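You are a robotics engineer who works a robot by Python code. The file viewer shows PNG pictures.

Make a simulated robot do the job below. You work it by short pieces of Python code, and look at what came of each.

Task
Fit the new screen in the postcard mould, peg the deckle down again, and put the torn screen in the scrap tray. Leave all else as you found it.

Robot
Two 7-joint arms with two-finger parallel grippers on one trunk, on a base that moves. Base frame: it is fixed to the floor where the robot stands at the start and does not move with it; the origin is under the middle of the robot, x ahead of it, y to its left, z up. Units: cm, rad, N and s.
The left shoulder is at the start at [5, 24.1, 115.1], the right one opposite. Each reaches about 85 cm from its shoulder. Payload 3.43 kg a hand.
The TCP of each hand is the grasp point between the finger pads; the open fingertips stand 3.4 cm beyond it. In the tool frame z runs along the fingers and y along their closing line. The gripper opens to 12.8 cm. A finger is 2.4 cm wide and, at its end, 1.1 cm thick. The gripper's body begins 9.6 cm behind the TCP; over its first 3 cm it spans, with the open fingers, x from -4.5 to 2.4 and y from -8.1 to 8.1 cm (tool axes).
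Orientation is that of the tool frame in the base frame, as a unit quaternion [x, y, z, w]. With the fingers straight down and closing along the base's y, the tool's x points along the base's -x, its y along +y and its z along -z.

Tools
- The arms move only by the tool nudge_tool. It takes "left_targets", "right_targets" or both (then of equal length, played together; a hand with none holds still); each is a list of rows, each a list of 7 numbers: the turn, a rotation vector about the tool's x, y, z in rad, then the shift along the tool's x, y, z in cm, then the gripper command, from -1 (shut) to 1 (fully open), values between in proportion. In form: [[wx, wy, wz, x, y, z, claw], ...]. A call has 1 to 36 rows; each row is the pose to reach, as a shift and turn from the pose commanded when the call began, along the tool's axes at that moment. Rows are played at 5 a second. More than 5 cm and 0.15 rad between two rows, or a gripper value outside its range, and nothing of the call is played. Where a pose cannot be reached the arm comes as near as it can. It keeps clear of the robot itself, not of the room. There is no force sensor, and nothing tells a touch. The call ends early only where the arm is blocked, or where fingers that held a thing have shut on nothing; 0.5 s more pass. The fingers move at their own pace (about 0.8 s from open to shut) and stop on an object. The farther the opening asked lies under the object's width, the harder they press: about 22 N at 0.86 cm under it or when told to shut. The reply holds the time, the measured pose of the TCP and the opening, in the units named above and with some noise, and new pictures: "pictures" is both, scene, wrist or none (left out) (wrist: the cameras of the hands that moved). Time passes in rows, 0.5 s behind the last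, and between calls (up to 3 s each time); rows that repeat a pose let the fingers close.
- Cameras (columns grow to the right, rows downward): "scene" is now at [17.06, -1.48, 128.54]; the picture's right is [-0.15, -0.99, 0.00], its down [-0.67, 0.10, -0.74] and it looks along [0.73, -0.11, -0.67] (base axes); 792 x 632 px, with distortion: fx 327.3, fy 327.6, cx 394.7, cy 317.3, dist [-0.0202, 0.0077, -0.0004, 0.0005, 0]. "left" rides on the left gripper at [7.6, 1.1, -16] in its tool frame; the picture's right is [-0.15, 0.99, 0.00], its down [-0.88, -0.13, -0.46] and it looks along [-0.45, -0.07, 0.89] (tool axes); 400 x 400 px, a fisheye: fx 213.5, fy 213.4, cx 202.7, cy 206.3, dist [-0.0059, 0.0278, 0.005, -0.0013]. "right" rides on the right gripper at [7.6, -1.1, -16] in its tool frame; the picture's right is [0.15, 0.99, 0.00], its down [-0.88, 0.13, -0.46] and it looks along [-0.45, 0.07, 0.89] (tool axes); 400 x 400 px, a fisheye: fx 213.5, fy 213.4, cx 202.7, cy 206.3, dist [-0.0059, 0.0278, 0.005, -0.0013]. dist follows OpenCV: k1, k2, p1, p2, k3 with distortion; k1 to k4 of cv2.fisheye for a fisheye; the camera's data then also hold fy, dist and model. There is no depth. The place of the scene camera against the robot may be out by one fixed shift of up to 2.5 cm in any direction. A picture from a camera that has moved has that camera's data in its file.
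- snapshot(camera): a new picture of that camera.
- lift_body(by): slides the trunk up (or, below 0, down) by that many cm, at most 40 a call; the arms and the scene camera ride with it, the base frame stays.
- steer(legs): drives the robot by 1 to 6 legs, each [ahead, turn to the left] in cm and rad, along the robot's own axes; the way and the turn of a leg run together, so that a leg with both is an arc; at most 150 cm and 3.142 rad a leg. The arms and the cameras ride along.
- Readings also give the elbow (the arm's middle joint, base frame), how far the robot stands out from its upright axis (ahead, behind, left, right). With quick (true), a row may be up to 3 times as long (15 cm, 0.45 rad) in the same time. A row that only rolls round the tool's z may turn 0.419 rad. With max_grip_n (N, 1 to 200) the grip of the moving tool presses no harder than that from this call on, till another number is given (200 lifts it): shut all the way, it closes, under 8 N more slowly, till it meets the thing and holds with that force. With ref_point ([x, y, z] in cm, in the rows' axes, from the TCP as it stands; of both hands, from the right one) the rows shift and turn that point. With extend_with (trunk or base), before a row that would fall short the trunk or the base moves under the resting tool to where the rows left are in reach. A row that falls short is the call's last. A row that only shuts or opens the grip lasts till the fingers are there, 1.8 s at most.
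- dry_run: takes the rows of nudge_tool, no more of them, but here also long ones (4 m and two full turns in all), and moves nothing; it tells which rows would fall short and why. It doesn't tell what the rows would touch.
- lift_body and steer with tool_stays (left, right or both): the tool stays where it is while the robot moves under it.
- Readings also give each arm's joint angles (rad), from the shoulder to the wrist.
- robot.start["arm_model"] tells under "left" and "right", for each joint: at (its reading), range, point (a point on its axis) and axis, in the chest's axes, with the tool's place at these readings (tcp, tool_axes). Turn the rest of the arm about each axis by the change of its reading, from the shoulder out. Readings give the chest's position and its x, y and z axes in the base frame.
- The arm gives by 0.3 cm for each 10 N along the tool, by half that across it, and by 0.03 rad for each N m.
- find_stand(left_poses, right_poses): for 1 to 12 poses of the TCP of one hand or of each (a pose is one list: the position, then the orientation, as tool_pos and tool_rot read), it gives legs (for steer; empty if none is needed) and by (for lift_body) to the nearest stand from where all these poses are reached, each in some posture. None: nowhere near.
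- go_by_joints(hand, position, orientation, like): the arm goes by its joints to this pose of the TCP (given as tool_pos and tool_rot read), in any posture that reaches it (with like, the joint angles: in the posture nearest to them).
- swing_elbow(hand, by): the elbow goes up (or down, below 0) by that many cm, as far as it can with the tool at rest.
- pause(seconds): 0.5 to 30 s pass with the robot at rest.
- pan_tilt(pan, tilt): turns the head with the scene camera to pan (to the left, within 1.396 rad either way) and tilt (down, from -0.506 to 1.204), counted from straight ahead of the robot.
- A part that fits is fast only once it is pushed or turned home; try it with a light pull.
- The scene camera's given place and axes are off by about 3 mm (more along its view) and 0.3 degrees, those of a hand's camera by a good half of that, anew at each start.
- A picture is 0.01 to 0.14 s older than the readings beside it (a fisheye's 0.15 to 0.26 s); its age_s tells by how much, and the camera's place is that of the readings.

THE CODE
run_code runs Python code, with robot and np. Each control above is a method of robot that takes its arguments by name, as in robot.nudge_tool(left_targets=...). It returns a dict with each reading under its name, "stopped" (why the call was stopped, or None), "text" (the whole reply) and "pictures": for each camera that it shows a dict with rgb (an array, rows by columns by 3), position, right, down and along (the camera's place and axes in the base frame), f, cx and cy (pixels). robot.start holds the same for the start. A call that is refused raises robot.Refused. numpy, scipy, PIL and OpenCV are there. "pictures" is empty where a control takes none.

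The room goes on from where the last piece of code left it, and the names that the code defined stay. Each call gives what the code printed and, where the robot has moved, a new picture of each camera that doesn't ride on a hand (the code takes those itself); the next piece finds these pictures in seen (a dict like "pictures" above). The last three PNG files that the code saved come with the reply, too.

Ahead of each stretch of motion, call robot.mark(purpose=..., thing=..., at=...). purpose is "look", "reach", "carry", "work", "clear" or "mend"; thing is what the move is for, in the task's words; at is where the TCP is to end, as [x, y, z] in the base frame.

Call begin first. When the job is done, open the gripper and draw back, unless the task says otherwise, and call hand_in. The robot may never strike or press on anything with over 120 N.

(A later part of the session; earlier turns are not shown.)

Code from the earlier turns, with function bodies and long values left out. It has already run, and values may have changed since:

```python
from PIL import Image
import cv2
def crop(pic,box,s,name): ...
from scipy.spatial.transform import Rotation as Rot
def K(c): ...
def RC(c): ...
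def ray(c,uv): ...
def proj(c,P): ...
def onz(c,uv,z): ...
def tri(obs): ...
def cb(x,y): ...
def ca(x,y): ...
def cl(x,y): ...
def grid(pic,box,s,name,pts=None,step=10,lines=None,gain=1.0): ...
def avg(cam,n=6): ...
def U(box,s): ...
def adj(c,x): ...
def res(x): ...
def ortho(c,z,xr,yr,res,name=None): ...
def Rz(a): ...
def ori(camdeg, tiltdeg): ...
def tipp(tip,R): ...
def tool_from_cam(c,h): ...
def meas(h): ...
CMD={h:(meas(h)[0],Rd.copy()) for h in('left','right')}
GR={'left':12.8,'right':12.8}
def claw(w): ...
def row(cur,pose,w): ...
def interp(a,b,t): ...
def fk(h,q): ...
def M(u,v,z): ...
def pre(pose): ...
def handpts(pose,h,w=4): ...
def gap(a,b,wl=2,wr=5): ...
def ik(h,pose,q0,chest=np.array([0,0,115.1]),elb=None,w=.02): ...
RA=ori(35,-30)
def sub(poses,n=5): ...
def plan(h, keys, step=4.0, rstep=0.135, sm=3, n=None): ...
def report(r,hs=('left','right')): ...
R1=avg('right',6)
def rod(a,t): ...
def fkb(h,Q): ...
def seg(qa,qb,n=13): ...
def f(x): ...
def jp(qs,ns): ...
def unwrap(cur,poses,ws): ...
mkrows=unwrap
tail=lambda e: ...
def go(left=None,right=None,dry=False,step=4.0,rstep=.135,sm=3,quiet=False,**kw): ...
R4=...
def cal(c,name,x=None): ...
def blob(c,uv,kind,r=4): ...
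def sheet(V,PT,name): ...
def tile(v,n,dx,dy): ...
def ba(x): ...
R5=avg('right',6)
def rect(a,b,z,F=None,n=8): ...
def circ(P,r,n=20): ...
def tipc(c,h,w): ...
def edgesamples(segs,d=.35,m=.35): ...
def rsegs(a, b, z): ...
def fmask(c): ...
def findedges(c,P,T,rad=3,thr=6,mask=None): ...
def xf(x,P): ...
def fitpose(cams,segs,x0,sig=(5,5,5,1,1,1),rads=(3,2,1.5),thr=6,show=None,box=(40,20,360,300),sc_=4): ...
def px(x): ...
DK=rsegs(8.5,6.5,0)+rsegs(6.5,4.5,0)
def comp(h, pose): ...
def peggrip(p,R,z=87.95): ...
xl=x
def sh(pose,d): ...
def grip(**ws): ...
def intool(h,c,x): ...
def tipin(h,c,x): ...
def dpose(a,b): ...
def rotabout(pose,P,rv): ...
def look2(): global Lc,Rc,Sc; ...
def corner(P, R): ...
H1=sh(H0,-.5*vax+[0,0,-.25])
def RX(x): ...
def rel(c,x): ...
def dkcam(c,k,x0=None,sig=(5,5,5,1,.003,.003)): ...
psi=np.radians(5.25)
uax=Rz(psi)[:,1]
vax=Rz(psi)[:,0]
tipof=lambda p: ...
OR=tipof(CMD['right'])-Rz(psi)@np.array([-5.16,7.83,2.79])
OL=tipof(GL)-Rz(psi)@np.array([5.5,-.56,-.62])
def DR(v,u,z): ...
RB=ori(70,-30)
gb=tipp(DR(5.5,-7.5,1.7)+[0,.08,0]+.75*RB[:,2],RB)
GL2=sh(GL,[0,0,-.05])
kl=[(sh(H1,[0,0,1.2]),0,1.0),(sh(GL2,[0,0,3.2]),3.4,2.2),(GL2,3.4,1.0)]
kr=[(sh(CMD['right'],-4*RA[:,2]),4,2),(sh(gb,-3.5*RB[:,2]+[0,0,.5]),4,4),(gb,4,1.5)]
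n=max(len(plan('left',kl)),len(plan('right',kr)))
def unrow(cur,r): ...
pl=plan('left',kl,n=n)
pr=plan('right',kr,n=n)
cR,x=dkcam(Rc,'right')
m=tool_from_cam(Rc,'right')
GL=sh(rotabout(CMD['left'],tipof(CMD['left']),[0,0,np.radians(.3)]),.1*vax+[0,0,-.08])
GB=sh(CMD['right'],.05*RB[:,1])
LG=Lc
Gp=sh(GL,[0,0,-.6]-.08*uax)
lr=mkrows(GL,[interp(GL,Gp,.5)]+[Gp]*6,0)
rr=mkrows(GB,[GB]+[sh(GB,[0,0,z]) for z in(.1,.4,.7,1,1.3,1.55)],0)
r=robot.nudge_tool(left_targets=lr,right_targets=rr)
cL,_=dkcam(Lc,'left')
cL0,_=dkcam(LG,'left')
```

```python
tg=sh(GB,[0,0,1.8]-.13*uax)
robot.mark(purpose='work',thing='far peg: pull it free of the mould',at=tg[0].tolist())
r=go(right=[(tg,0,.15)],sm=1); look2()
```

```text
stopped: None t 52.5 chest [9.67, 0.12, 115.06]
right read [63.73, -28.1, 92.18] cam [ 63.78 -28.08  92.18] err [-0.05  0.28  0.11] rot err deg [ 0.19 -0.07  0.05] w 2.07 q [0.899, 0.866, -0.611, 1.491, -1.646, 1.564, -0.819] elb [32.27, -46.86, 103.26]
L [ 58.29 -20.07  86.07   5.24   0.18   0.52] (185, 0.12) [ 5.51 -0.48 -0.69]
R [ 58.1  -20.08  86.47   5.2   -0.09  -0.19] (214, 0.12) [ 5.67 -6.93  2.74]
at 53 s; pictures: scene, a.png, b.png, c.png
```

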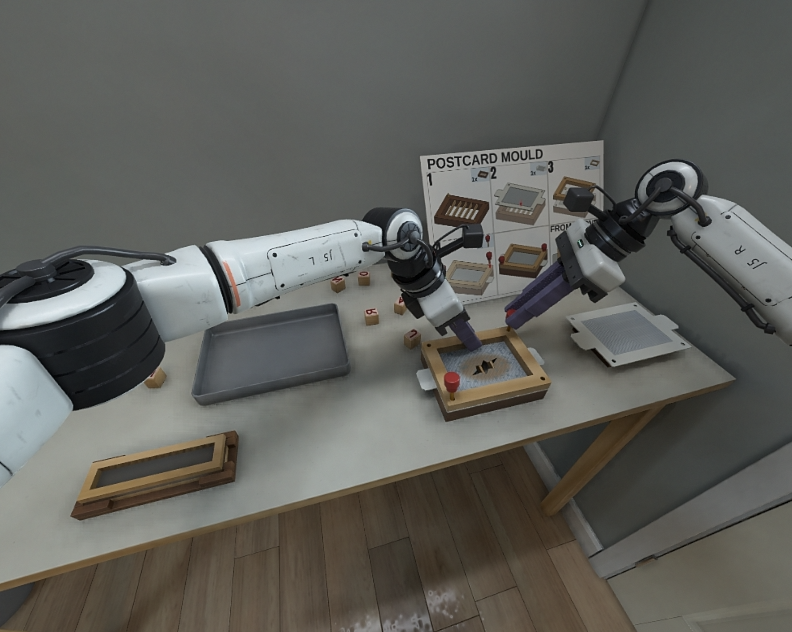

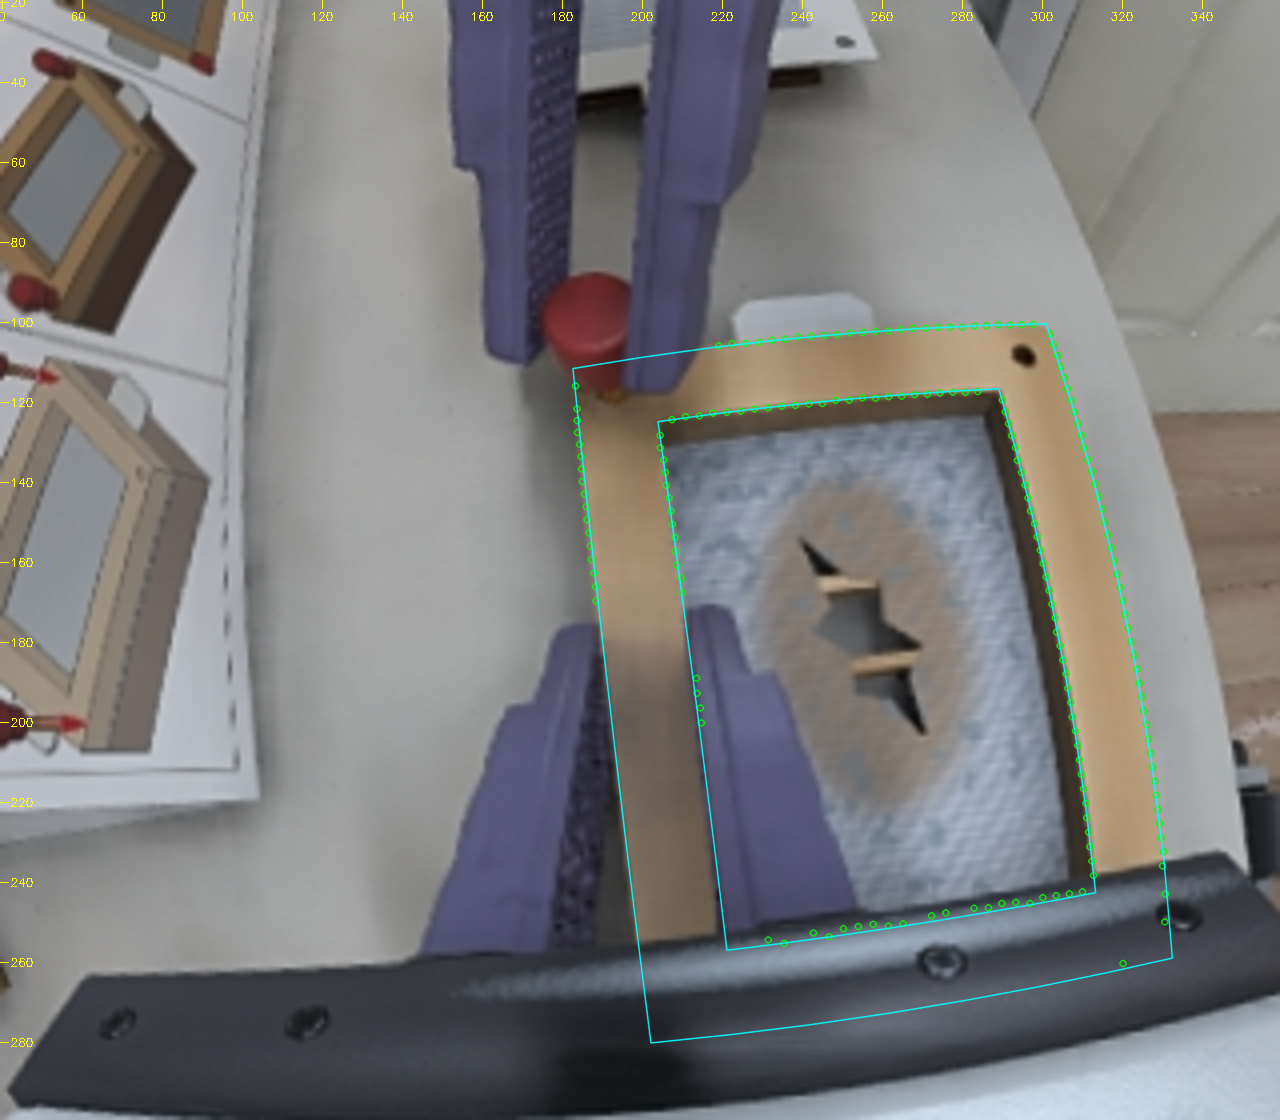

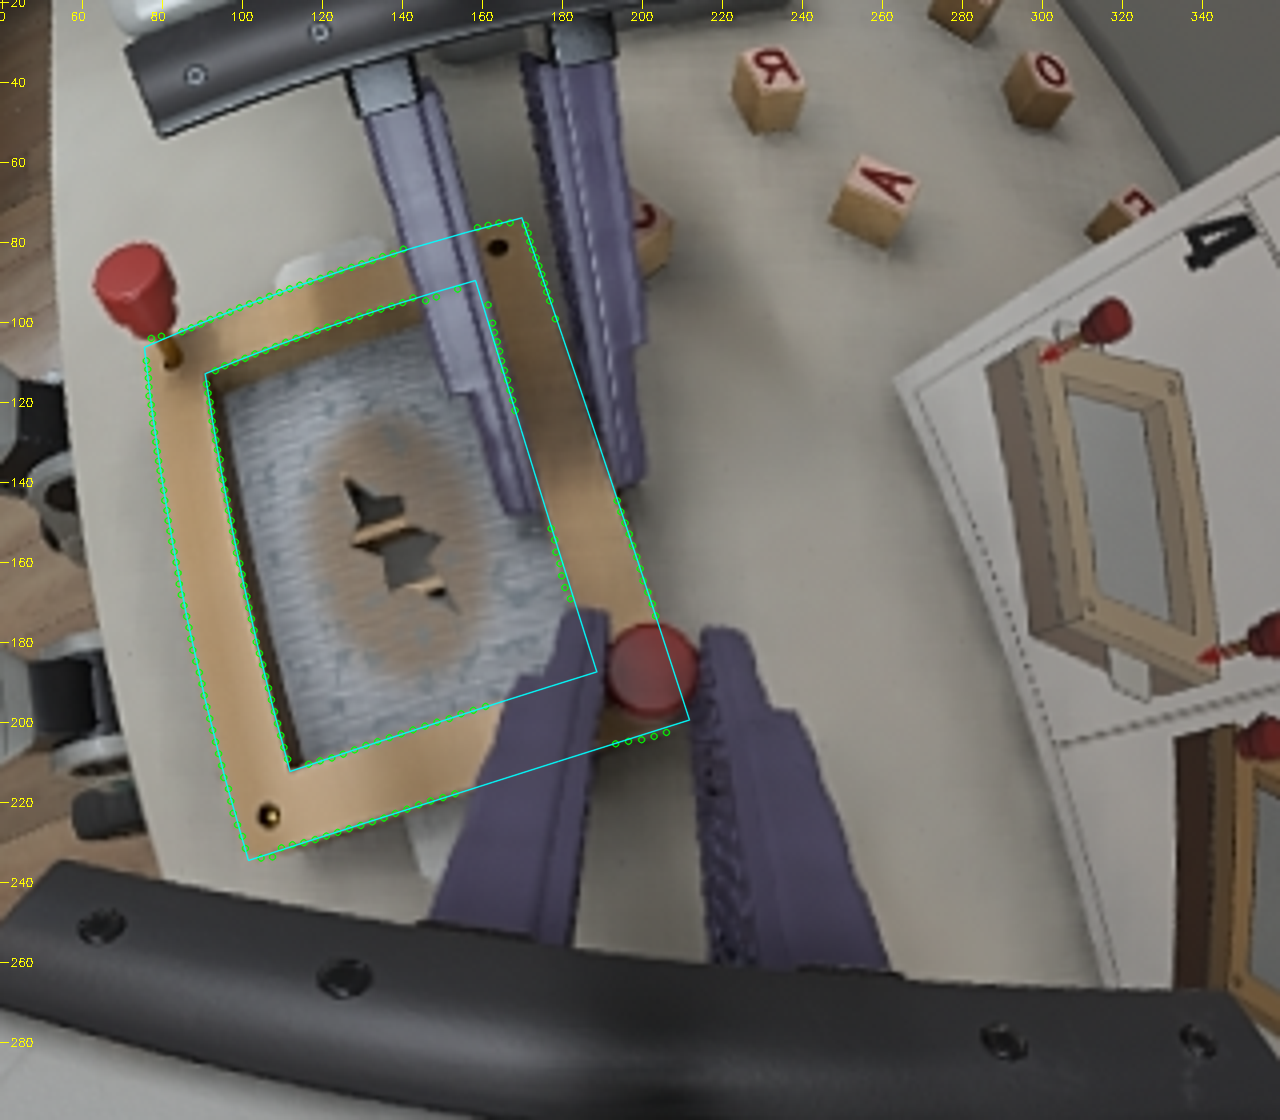

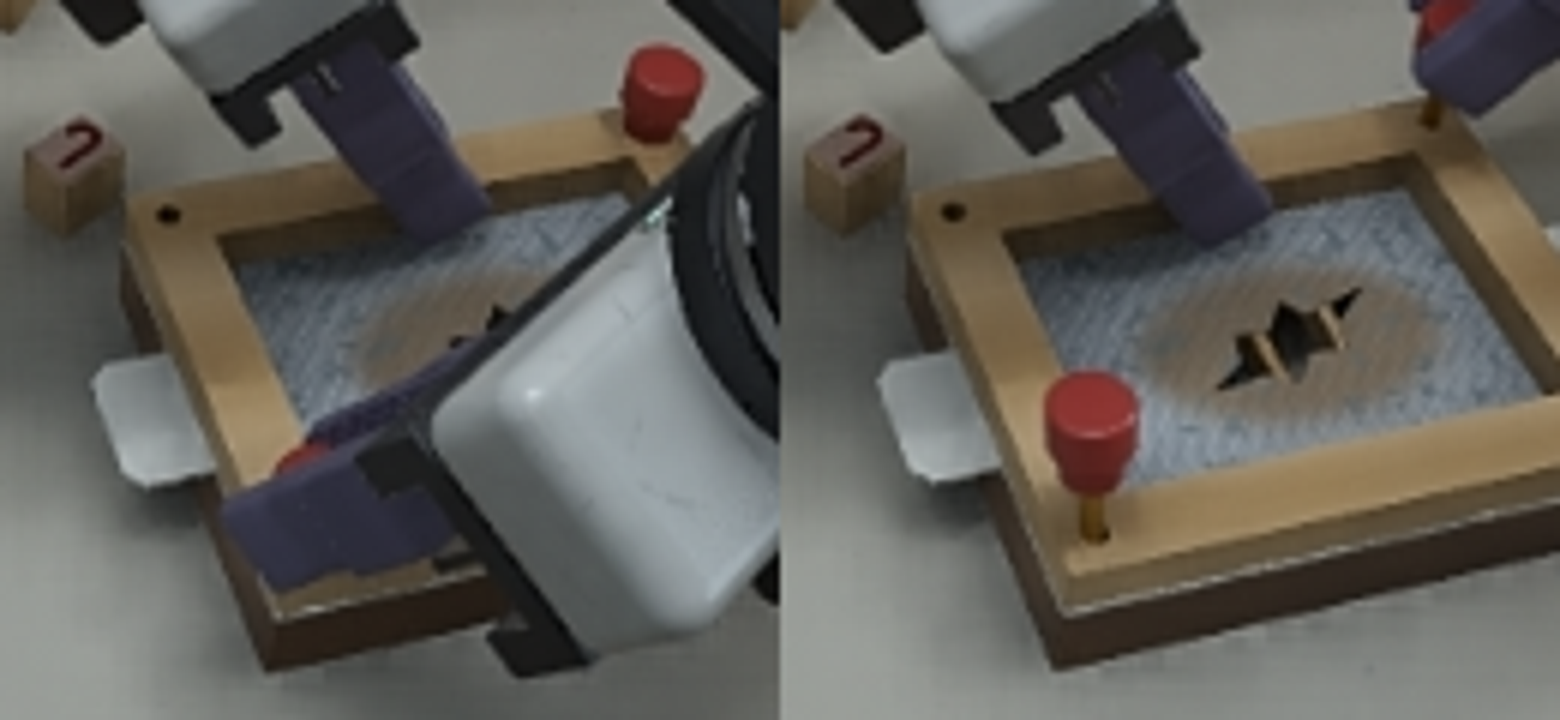

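```python
c5,_=dkcam(R5,'right'); c4,_=dkcam(R4,'right'); c1,_=dkcam(R1,'right')
a=ortho(c5,-1.6,(-3,3),(6.5,12.5),.012,'a.png')
a=np.hstack([ortho(c5,-1.6,(-3,3),(6.5,12.5),.012),ortho(c4,-1.6,(-3,3),(-12.5,-6.5),.012),ortho(c1,-1.6,(-3,3),(-12.5,-6.5),.012)]).copy()
for k in range(0,19): cv2.line(a,(int(k/.012),0),(int(k/.012),500),(0,255,255))
for k in range(0,7): cv2.line(a,(0,int(k/.012)),(1500,int(k/.012)),(0,255,255))
Image.fromarray(a).save('a.png')
_=ortho(cal(Sc,'scene'),84.8,(54,84),(-3,33),.035,'b.png')
_=ortho(cal(R5,'right'),84.8,(54,84),(-3,33),.035,'c.png')
```

```text
at 53 s; pictures: a.png, b.png, c.png
```

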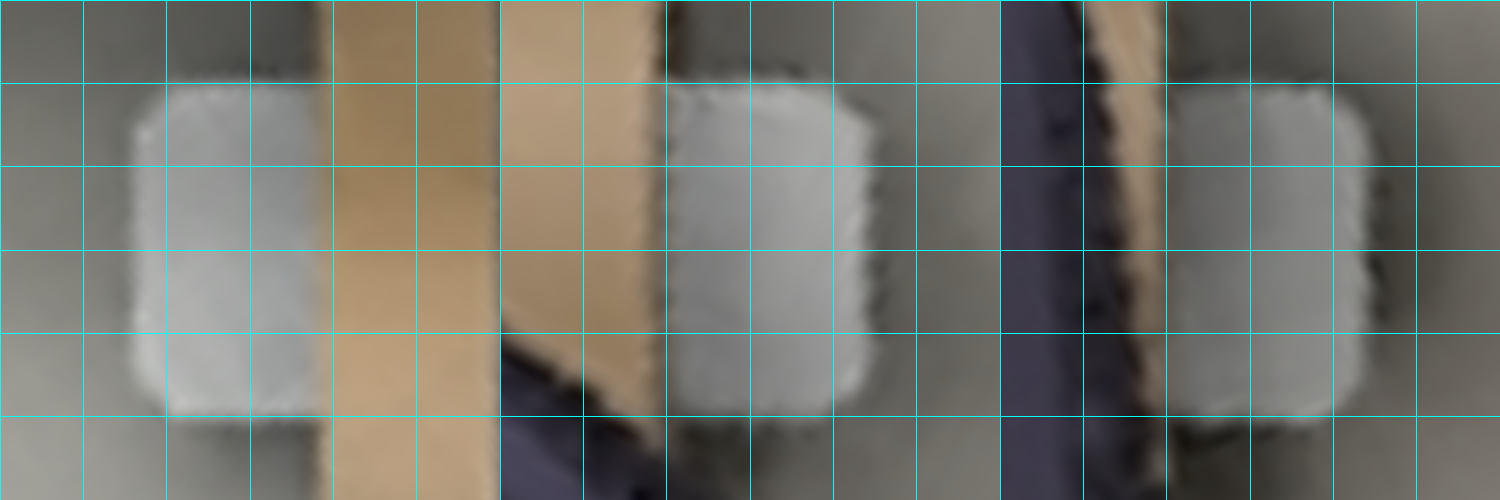

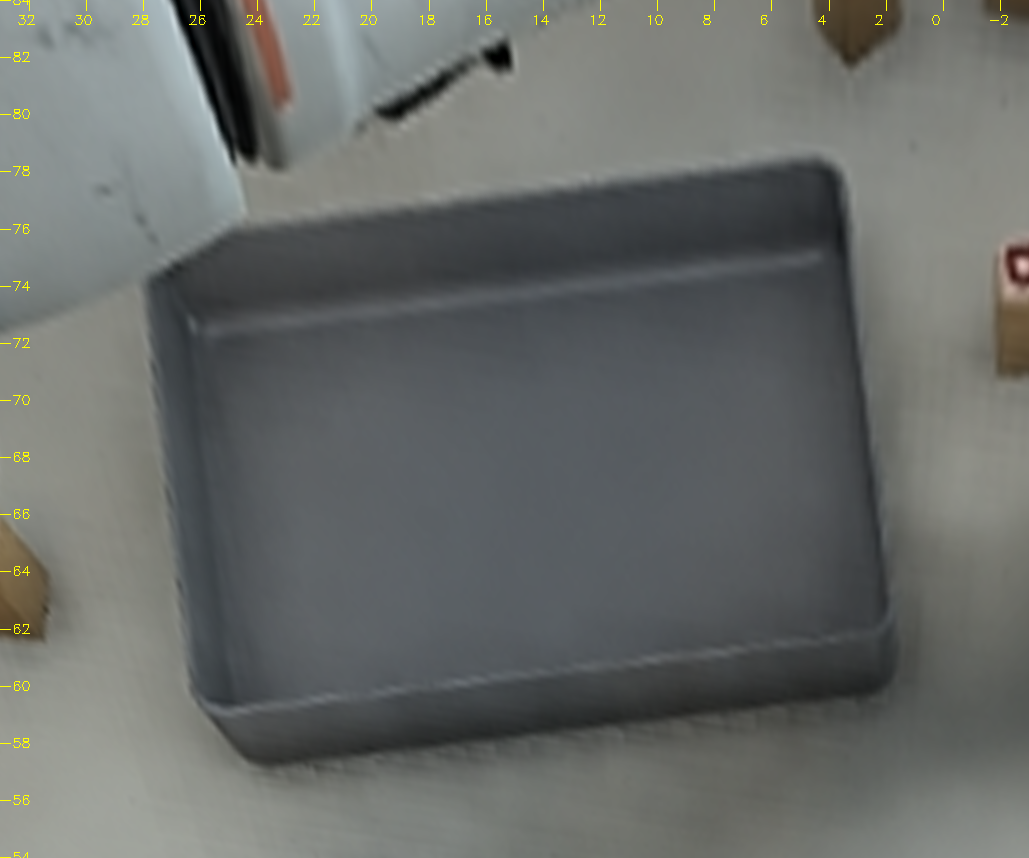

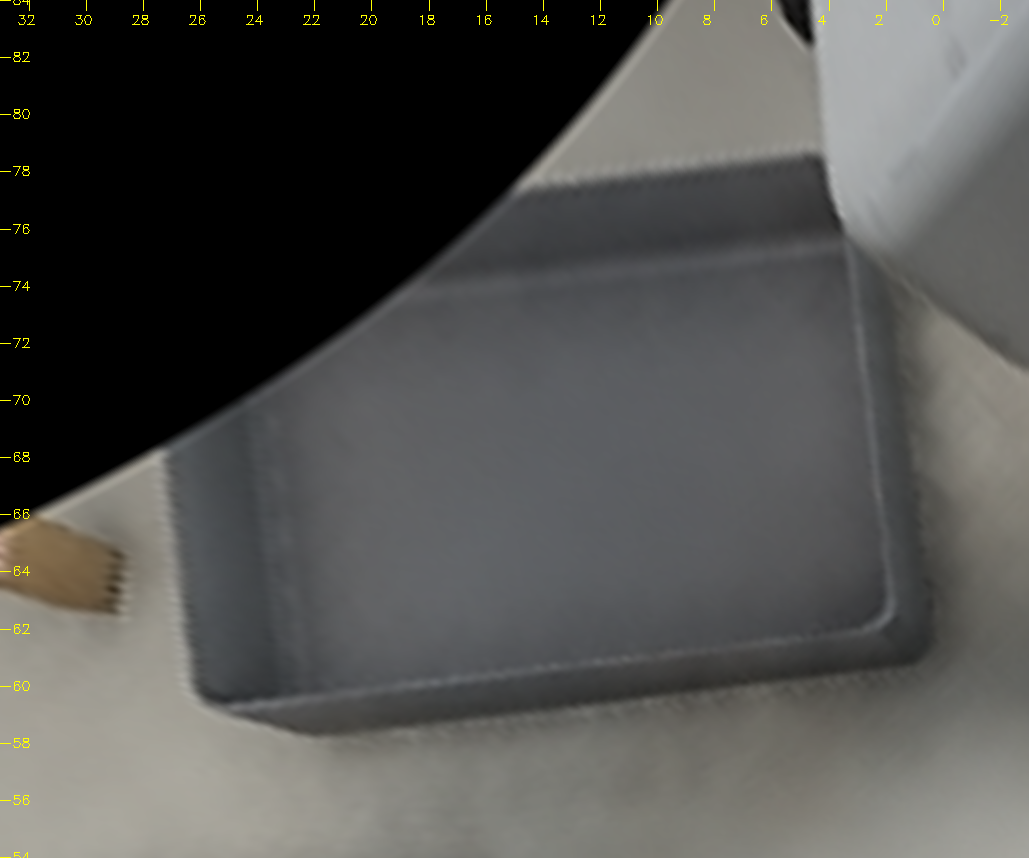

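```python
OR=tipof(CMD['right'])-Rz(psi)@np.array([5.67,-6.97,2.78]); print(OR)
robot.mark(purpose='clear',thing='far peg: leave it loose in the deckle',at=CMD['right'][0].tolist())
r=robot.nudge_tool(right_targets=mkrows(CMD['right'],[CMD['right']],4.2)); GR['right']=4.2
RT1=ori(95.25,-18)
gt=tipp(DR(0,-10.0,-1.65-.75),RT1)
robot.mark(purpose='reach',thing='torn screen, by its right tab',at=gt[0].tolist())
r=go(left=[(GL,0)],right=[(sh(CMD['right'],-3.8*RB[:,2]-.5*uax),4.6,2),(sh(gt,-1.6*uax+[0,0,4]),5.8,3),(sh(gt,-.35*uax),5.8,1.5)],sm=2)
look2()
```

```text
[ 58.13 -20.34  86.35]
stopped: None t 55.9 chest [9.8, -0.0, 115.0]
left read [63.68, -18.06, 88.23] cam [ 63.59 -18.21  88.28] err [ 0.12 -0.09  0.07] rot err deg [-0.46 -0.11 -0.18] w 1.96 q [1.473, -0.103, -1.656, 0.92, -1.312, 0.951, -0.565] elb [45.38, 18.87, 112.17]
right read [59.12, -31.45, 87.08] cam [ 59.17 -31.55  87.15] err [-0.    0.14 -0.03] rot err deg [-0.17  0.02 -0.15] w 5.65 q [0.906, 0.901, -0.735, 1.489, -1.696, 1.705, -1.236] elb [31.74, -47.82, 103.23]
L [ 58.24 -20.06  86.2    5.23   0.29   0.53] (178, 0.13) [ 5.5  -0.48 -0.73]
R [ 58.19 -19.94  86.16   5.19  -0.13  -0.13] (209, 0.12) [ -0.08 -10.61  -2.27]
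at 56 s; pictures: scene, a.png, b.png, c.png
```

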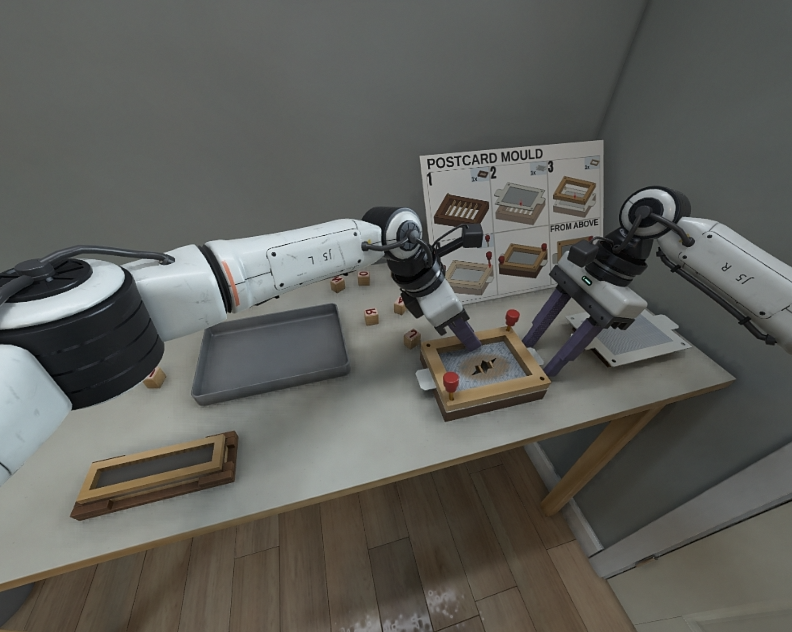

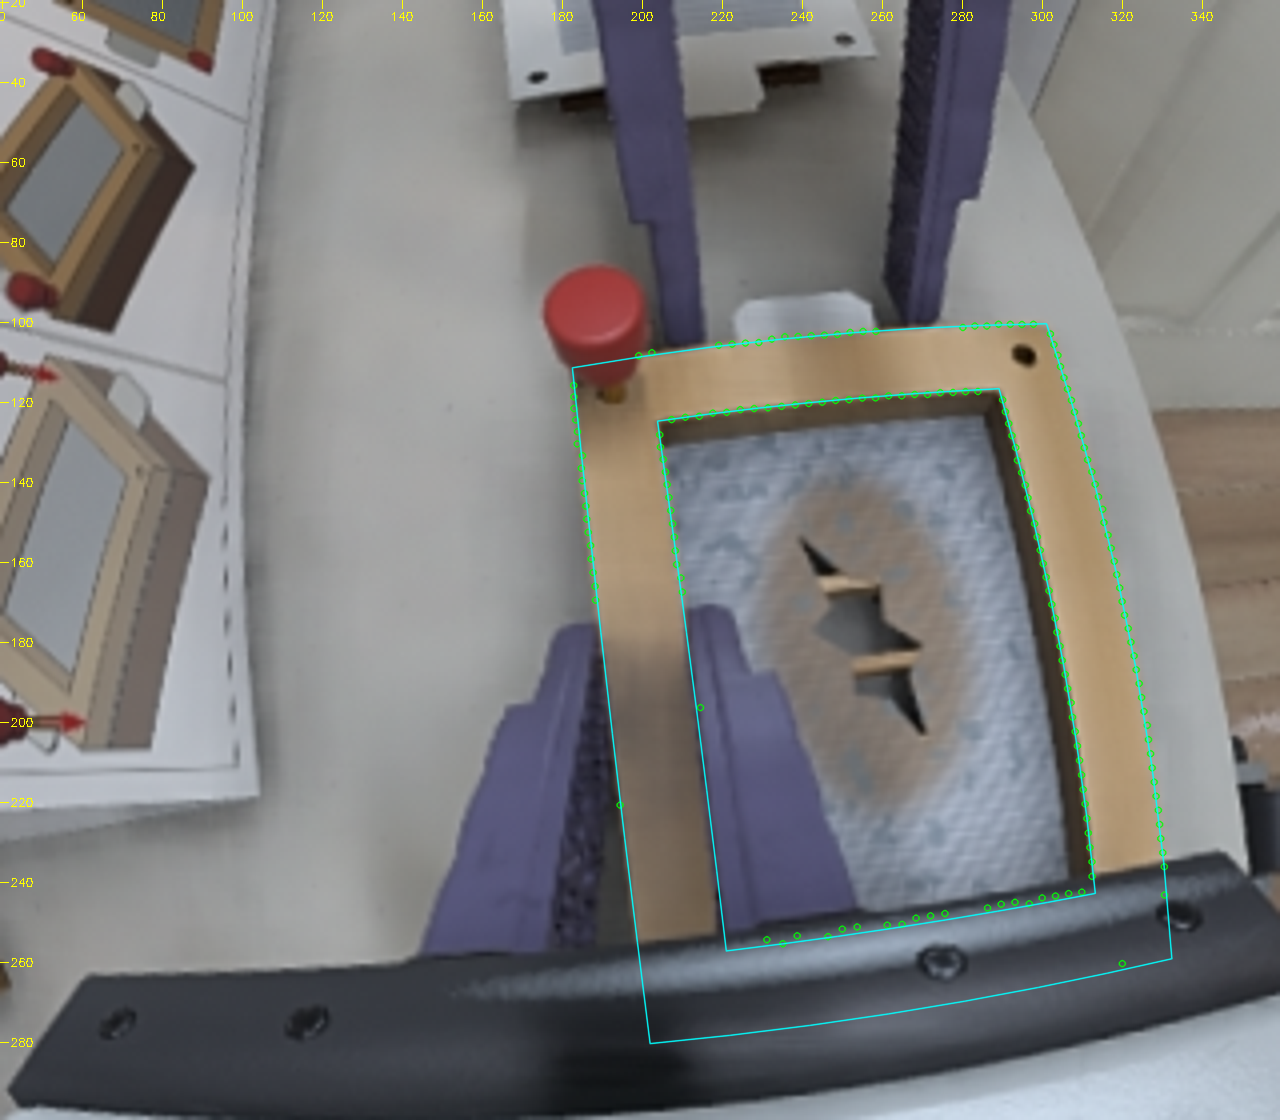

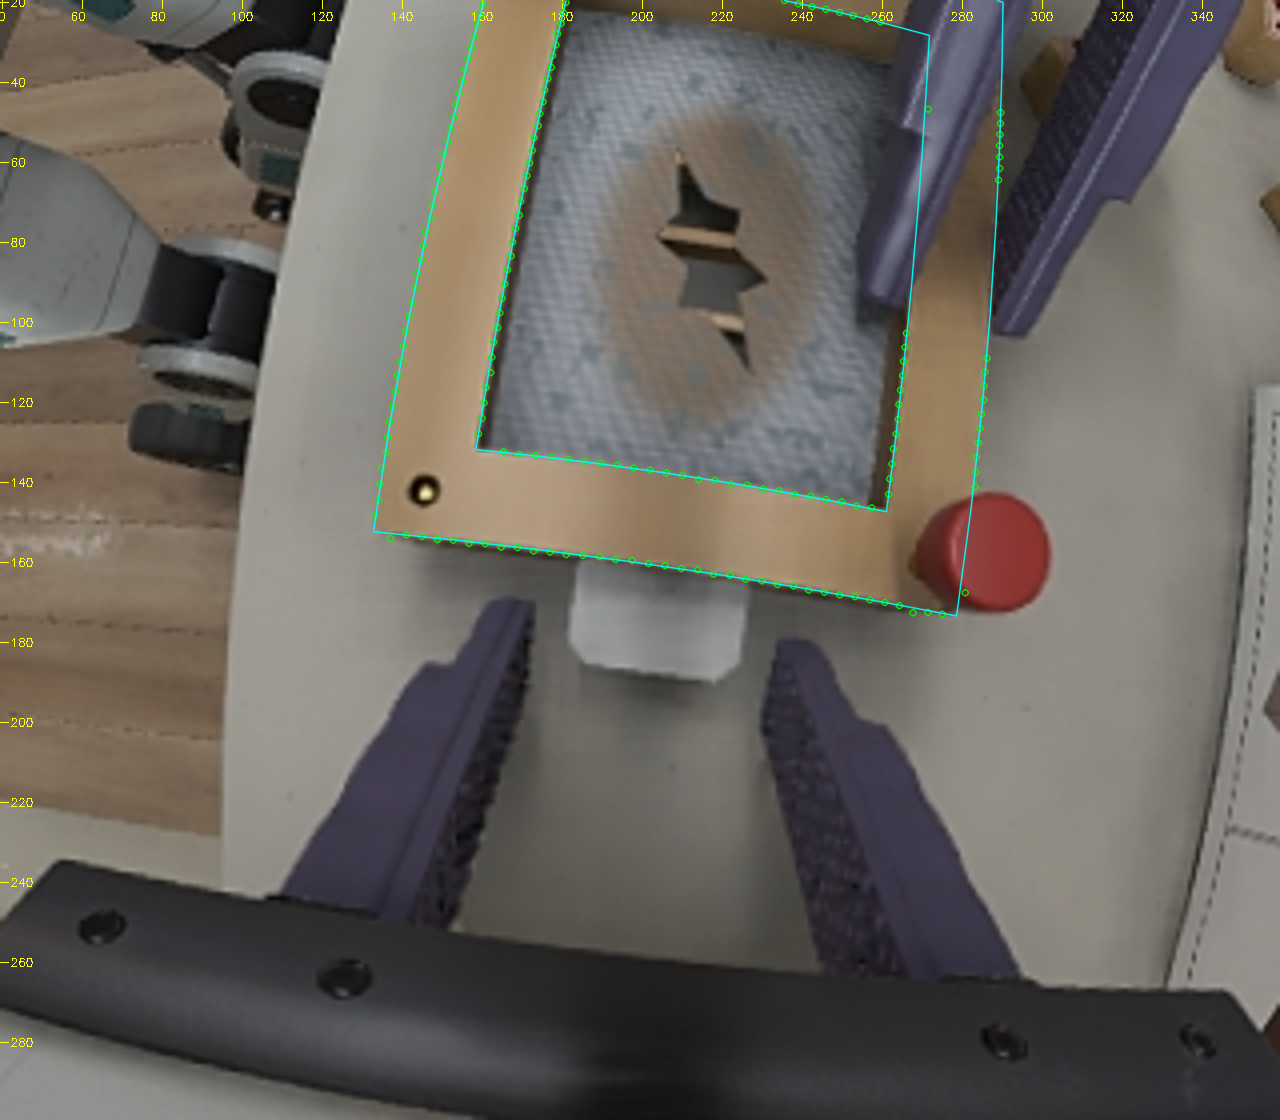

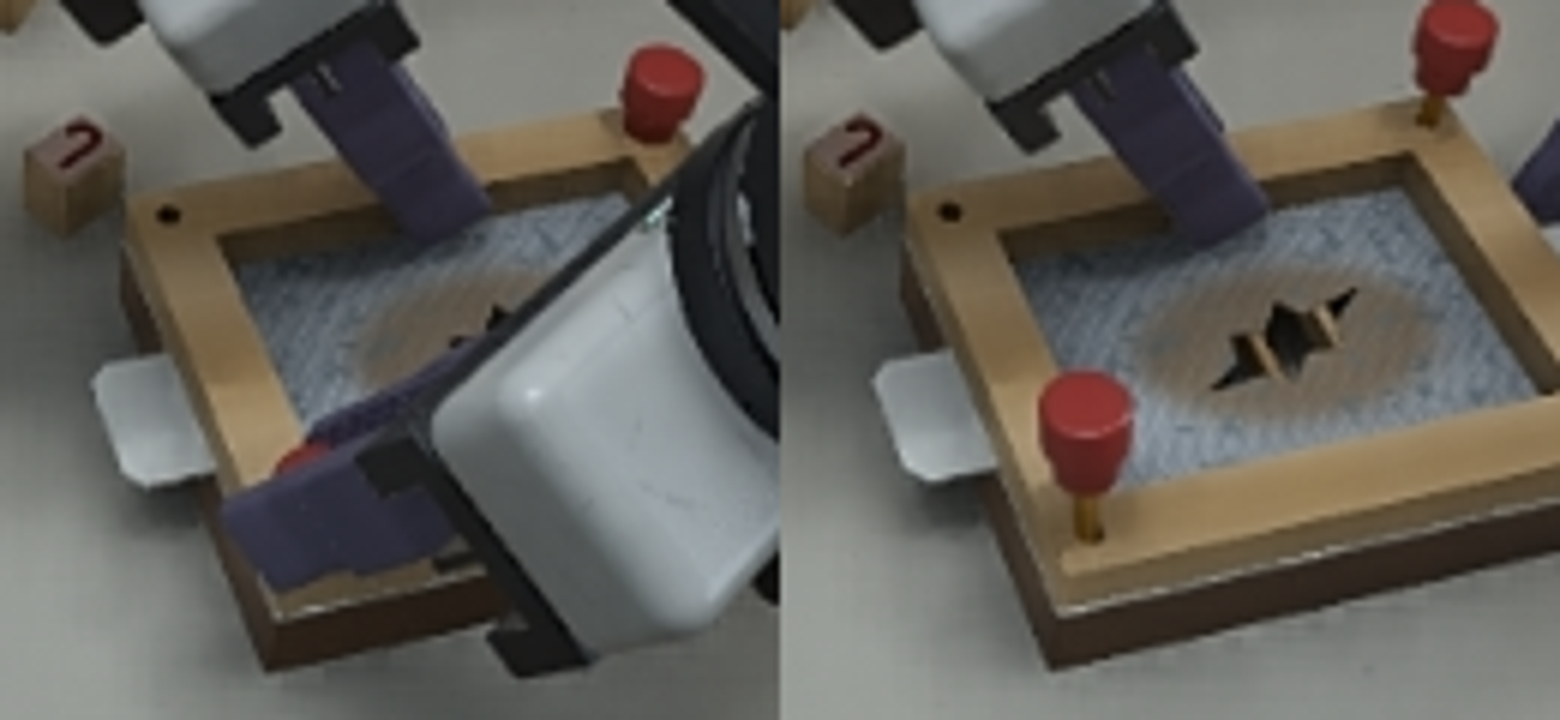

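```python
LG=Lc; SG=Sc
GT=sh(CMD['right'],.08*vax+.75*uax+[0,0,-.1])
robot.mark(purpose='reach',thing='torn screen, by its right tab',at=GT[0].tolist())
r=robot.nudge_tool(right_targets=mkrows(CMD['right'],[GT,GT,GT],[5.2,4.8,0])); CMD['right']=GT; GR['right']=0; report(r); look2(); RTg=Rc; LG2=Lc; SG2=Sc
tg=sh(GL,[0,0,2.2])
robot.mark(purpose='carry',thing='deckle with its loose pegs: lift it off the mould',at=tg[0].tolist())
r=go(left=[(tg,0,.5)],sm=2); 
Lc=avg('left',6); Rc=avg('right',6); Sc=avg('scene',6)
x,i=fitpose([cal(Lc,'left')],DK,xl+[.2,-.1,2.1,0,0,0],show='a.png'); print('L',px(x),i,tipin('left',Lc,x))
grid(Rc,(80,0,340,220),5,'b.png',step=20); grid(Sc,(400,280,580,430),7,'c.png',step=20)
```

```text
stopped: None t 57.3 chest [9.8, 0.02, 115.0]
left read [63.7, -18.01, 88.26] cam [ 63.6  -18.16  88.31] err [ 0.13 -0.03  0.09] rot err deg [-0.38 -0.1  -0.25] w 1.96 q [1.473, -0.103, -1.656, 0.918, -1.311, 0.955, -0.567] elb [45.26, 19.12, 111.84]
right read [59.31, -30.76, 87.14] cam [ 59.21 -30.67  87.18] err [0.03 0.26 0.1 ] rot err deg [-0.26  0.   -0.17] w 3.91 q [0.908, 0.89, -0.74, 1.497, -1.7, 1.705, -1.216] elb [31.95, -47.36, 103.4]
L [ 58.24 -19.95  86.27   5.37  -0.06   0.05] (174, 0.13) [ 5.5  -0.55 -0.82]
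R [ 57.8  -19.86  86.48   5.    -0.57  -0.65] (120, 0.13) [ 0.44 -9.84 -2.63]
stopped: None t 59.1 chest [9.8, 0.01, 115.01]
left read [63.63, -17.95, 90.69] cam [ 63.48 -18.1   90.55] err [0.01 0.02 0.14] rot err deg [-0.11 -0.22 -0.25] w 1.96 q [1.513, -0.094, -1.642, 0.941, -1.304, 0.981, -0.543] elb [45.55, 19.19, 112.78]
L [ 58.25 -19.84  88.48   5.     0.83   0.1 ] (161, 0.12) [ 5.48 -0.52 -0.81]
at 60 s; pictures: scene, a.png, b.png, c.png
```

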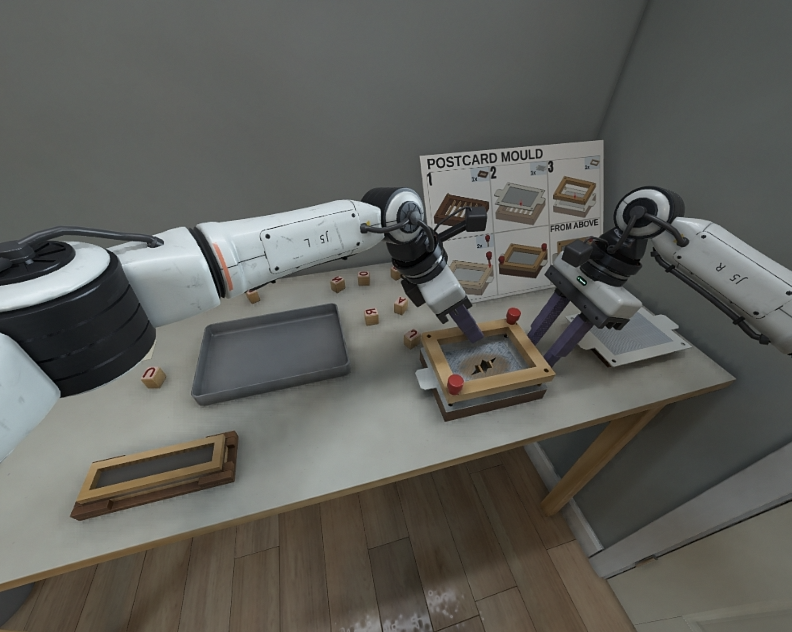

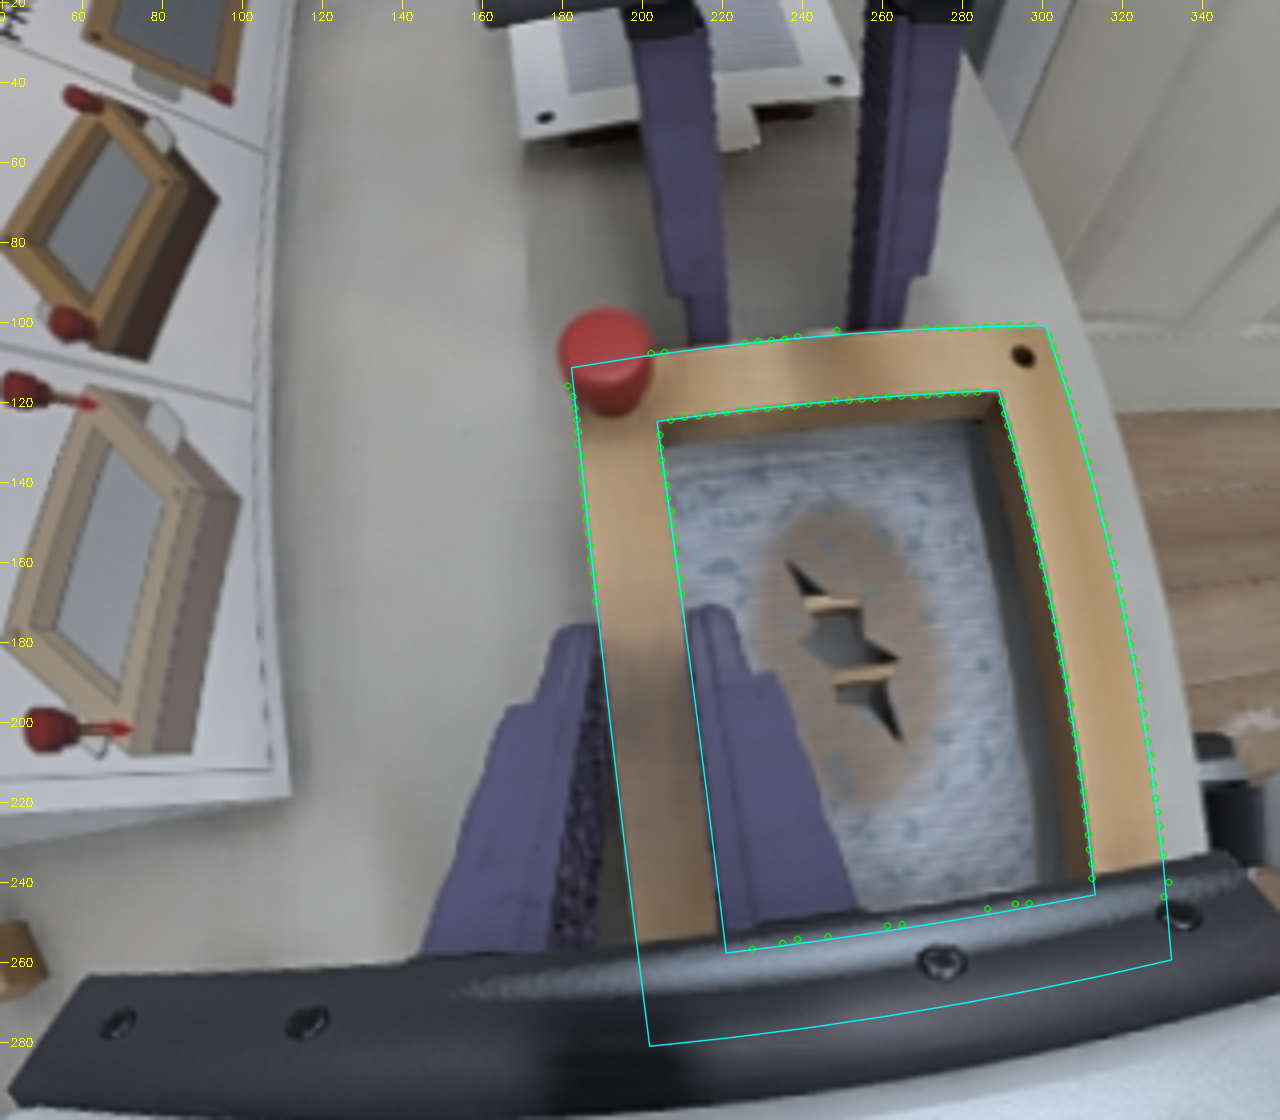

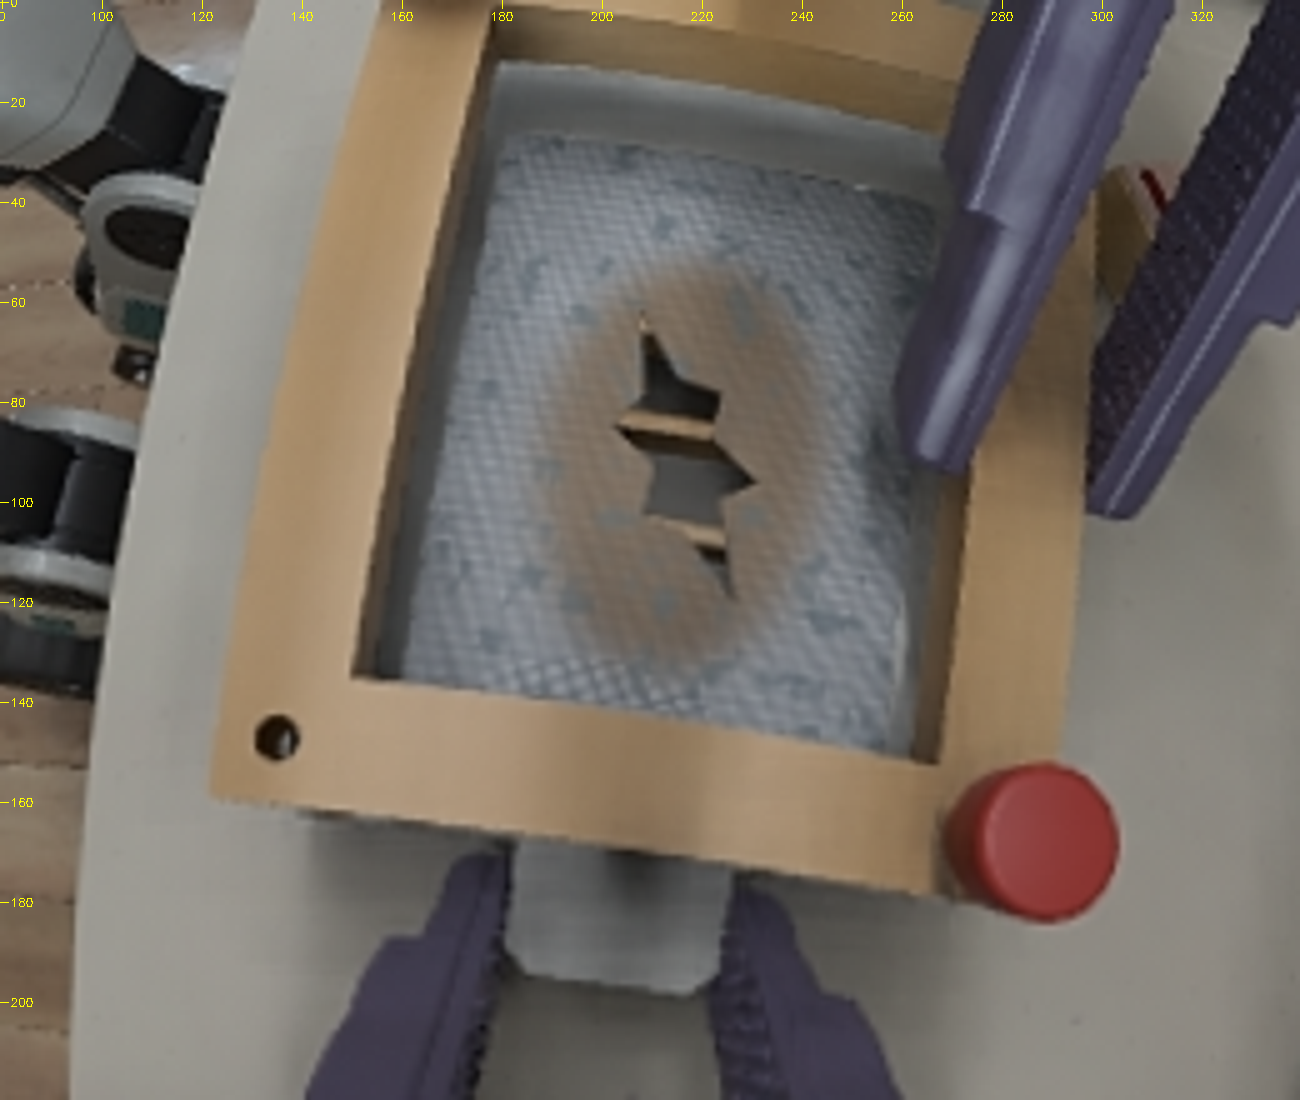

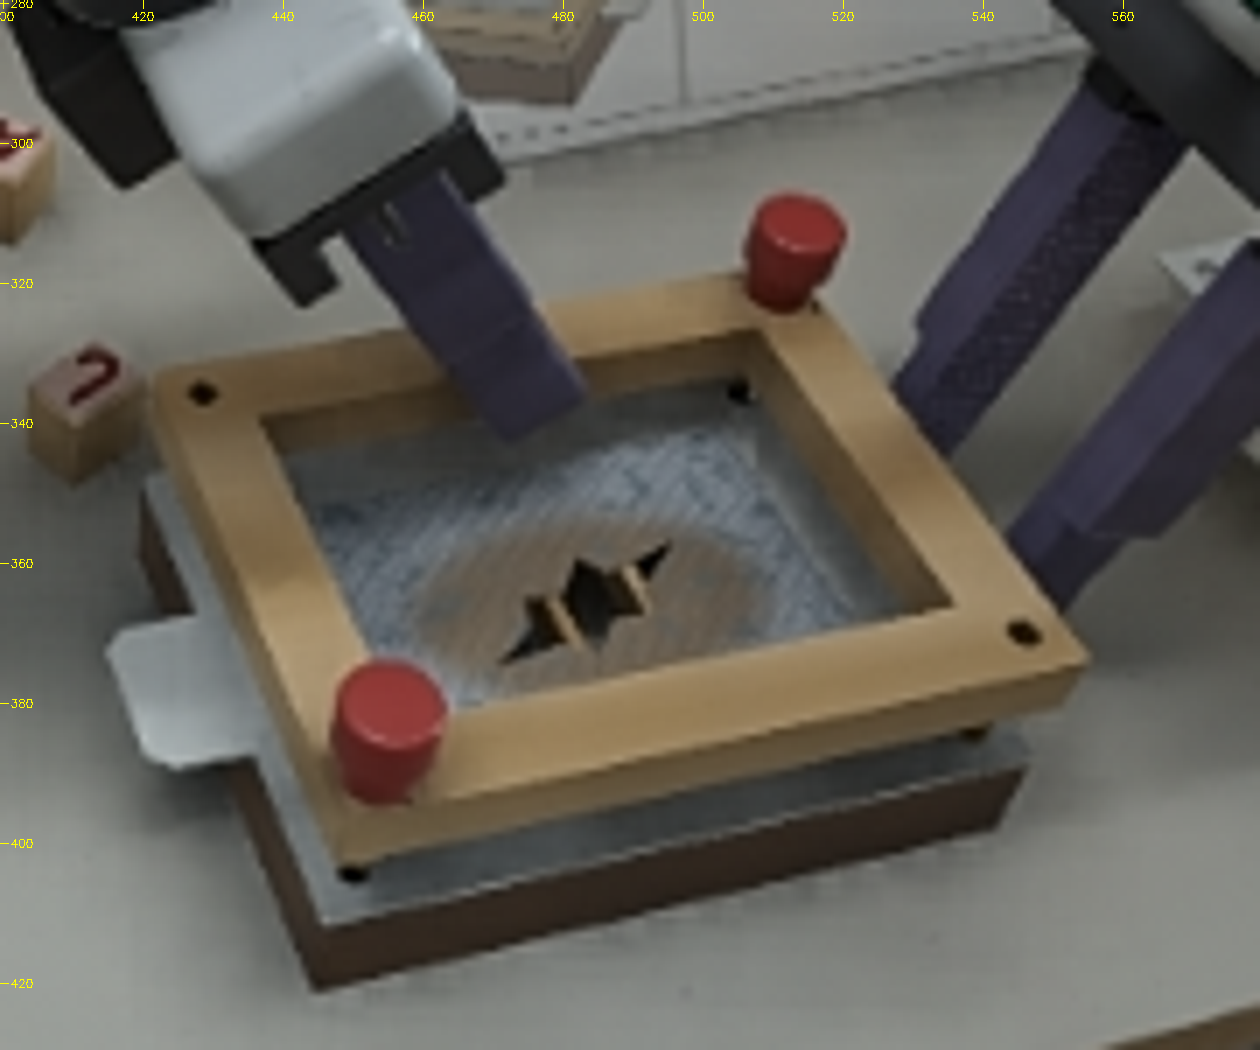

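```python
LU=Lc; SU=Sc
park=sh(GL,np.array([49,28,96])-tipof(GL))
robot.mark(purpose='carry',thing='deckle with its loose pegs: hold it aside',at=park[0].tolist())
r=go(left=[(sh(GL,[0,.3,6.5]),0,1.6),(park,0,4)],sm=3)
Lc=avg('left',6); Rc=avg('right',6); Sc=avg('scene',6); RT0=Rc; ST0=Sc
grid(Lc,(0,0,400,400),2.5,'a.png',step=20); grid(Rc,(80,0,340,220),5,'b.png',step=20); grid(Sc,(400,300,580,430),7,'c.png',step=20)
```

```text
stopped: None t 63.6 chest [9.85, 0.02, 115.18]
left read [48.94, 29.85, 99.04] cam [48.76 29.77 98.95] err [-0.07 -0.03  0.07] rot err deg [-0.02 -0.07 -0.27] w 1.96 q [1.698, 1.449, -1.583, 1.936, -1.042, 1.365, -1.019] elb [20.56, 54.27, 115.92]
at 64 s; pictures: scene, a.png, b.png, c.png
```

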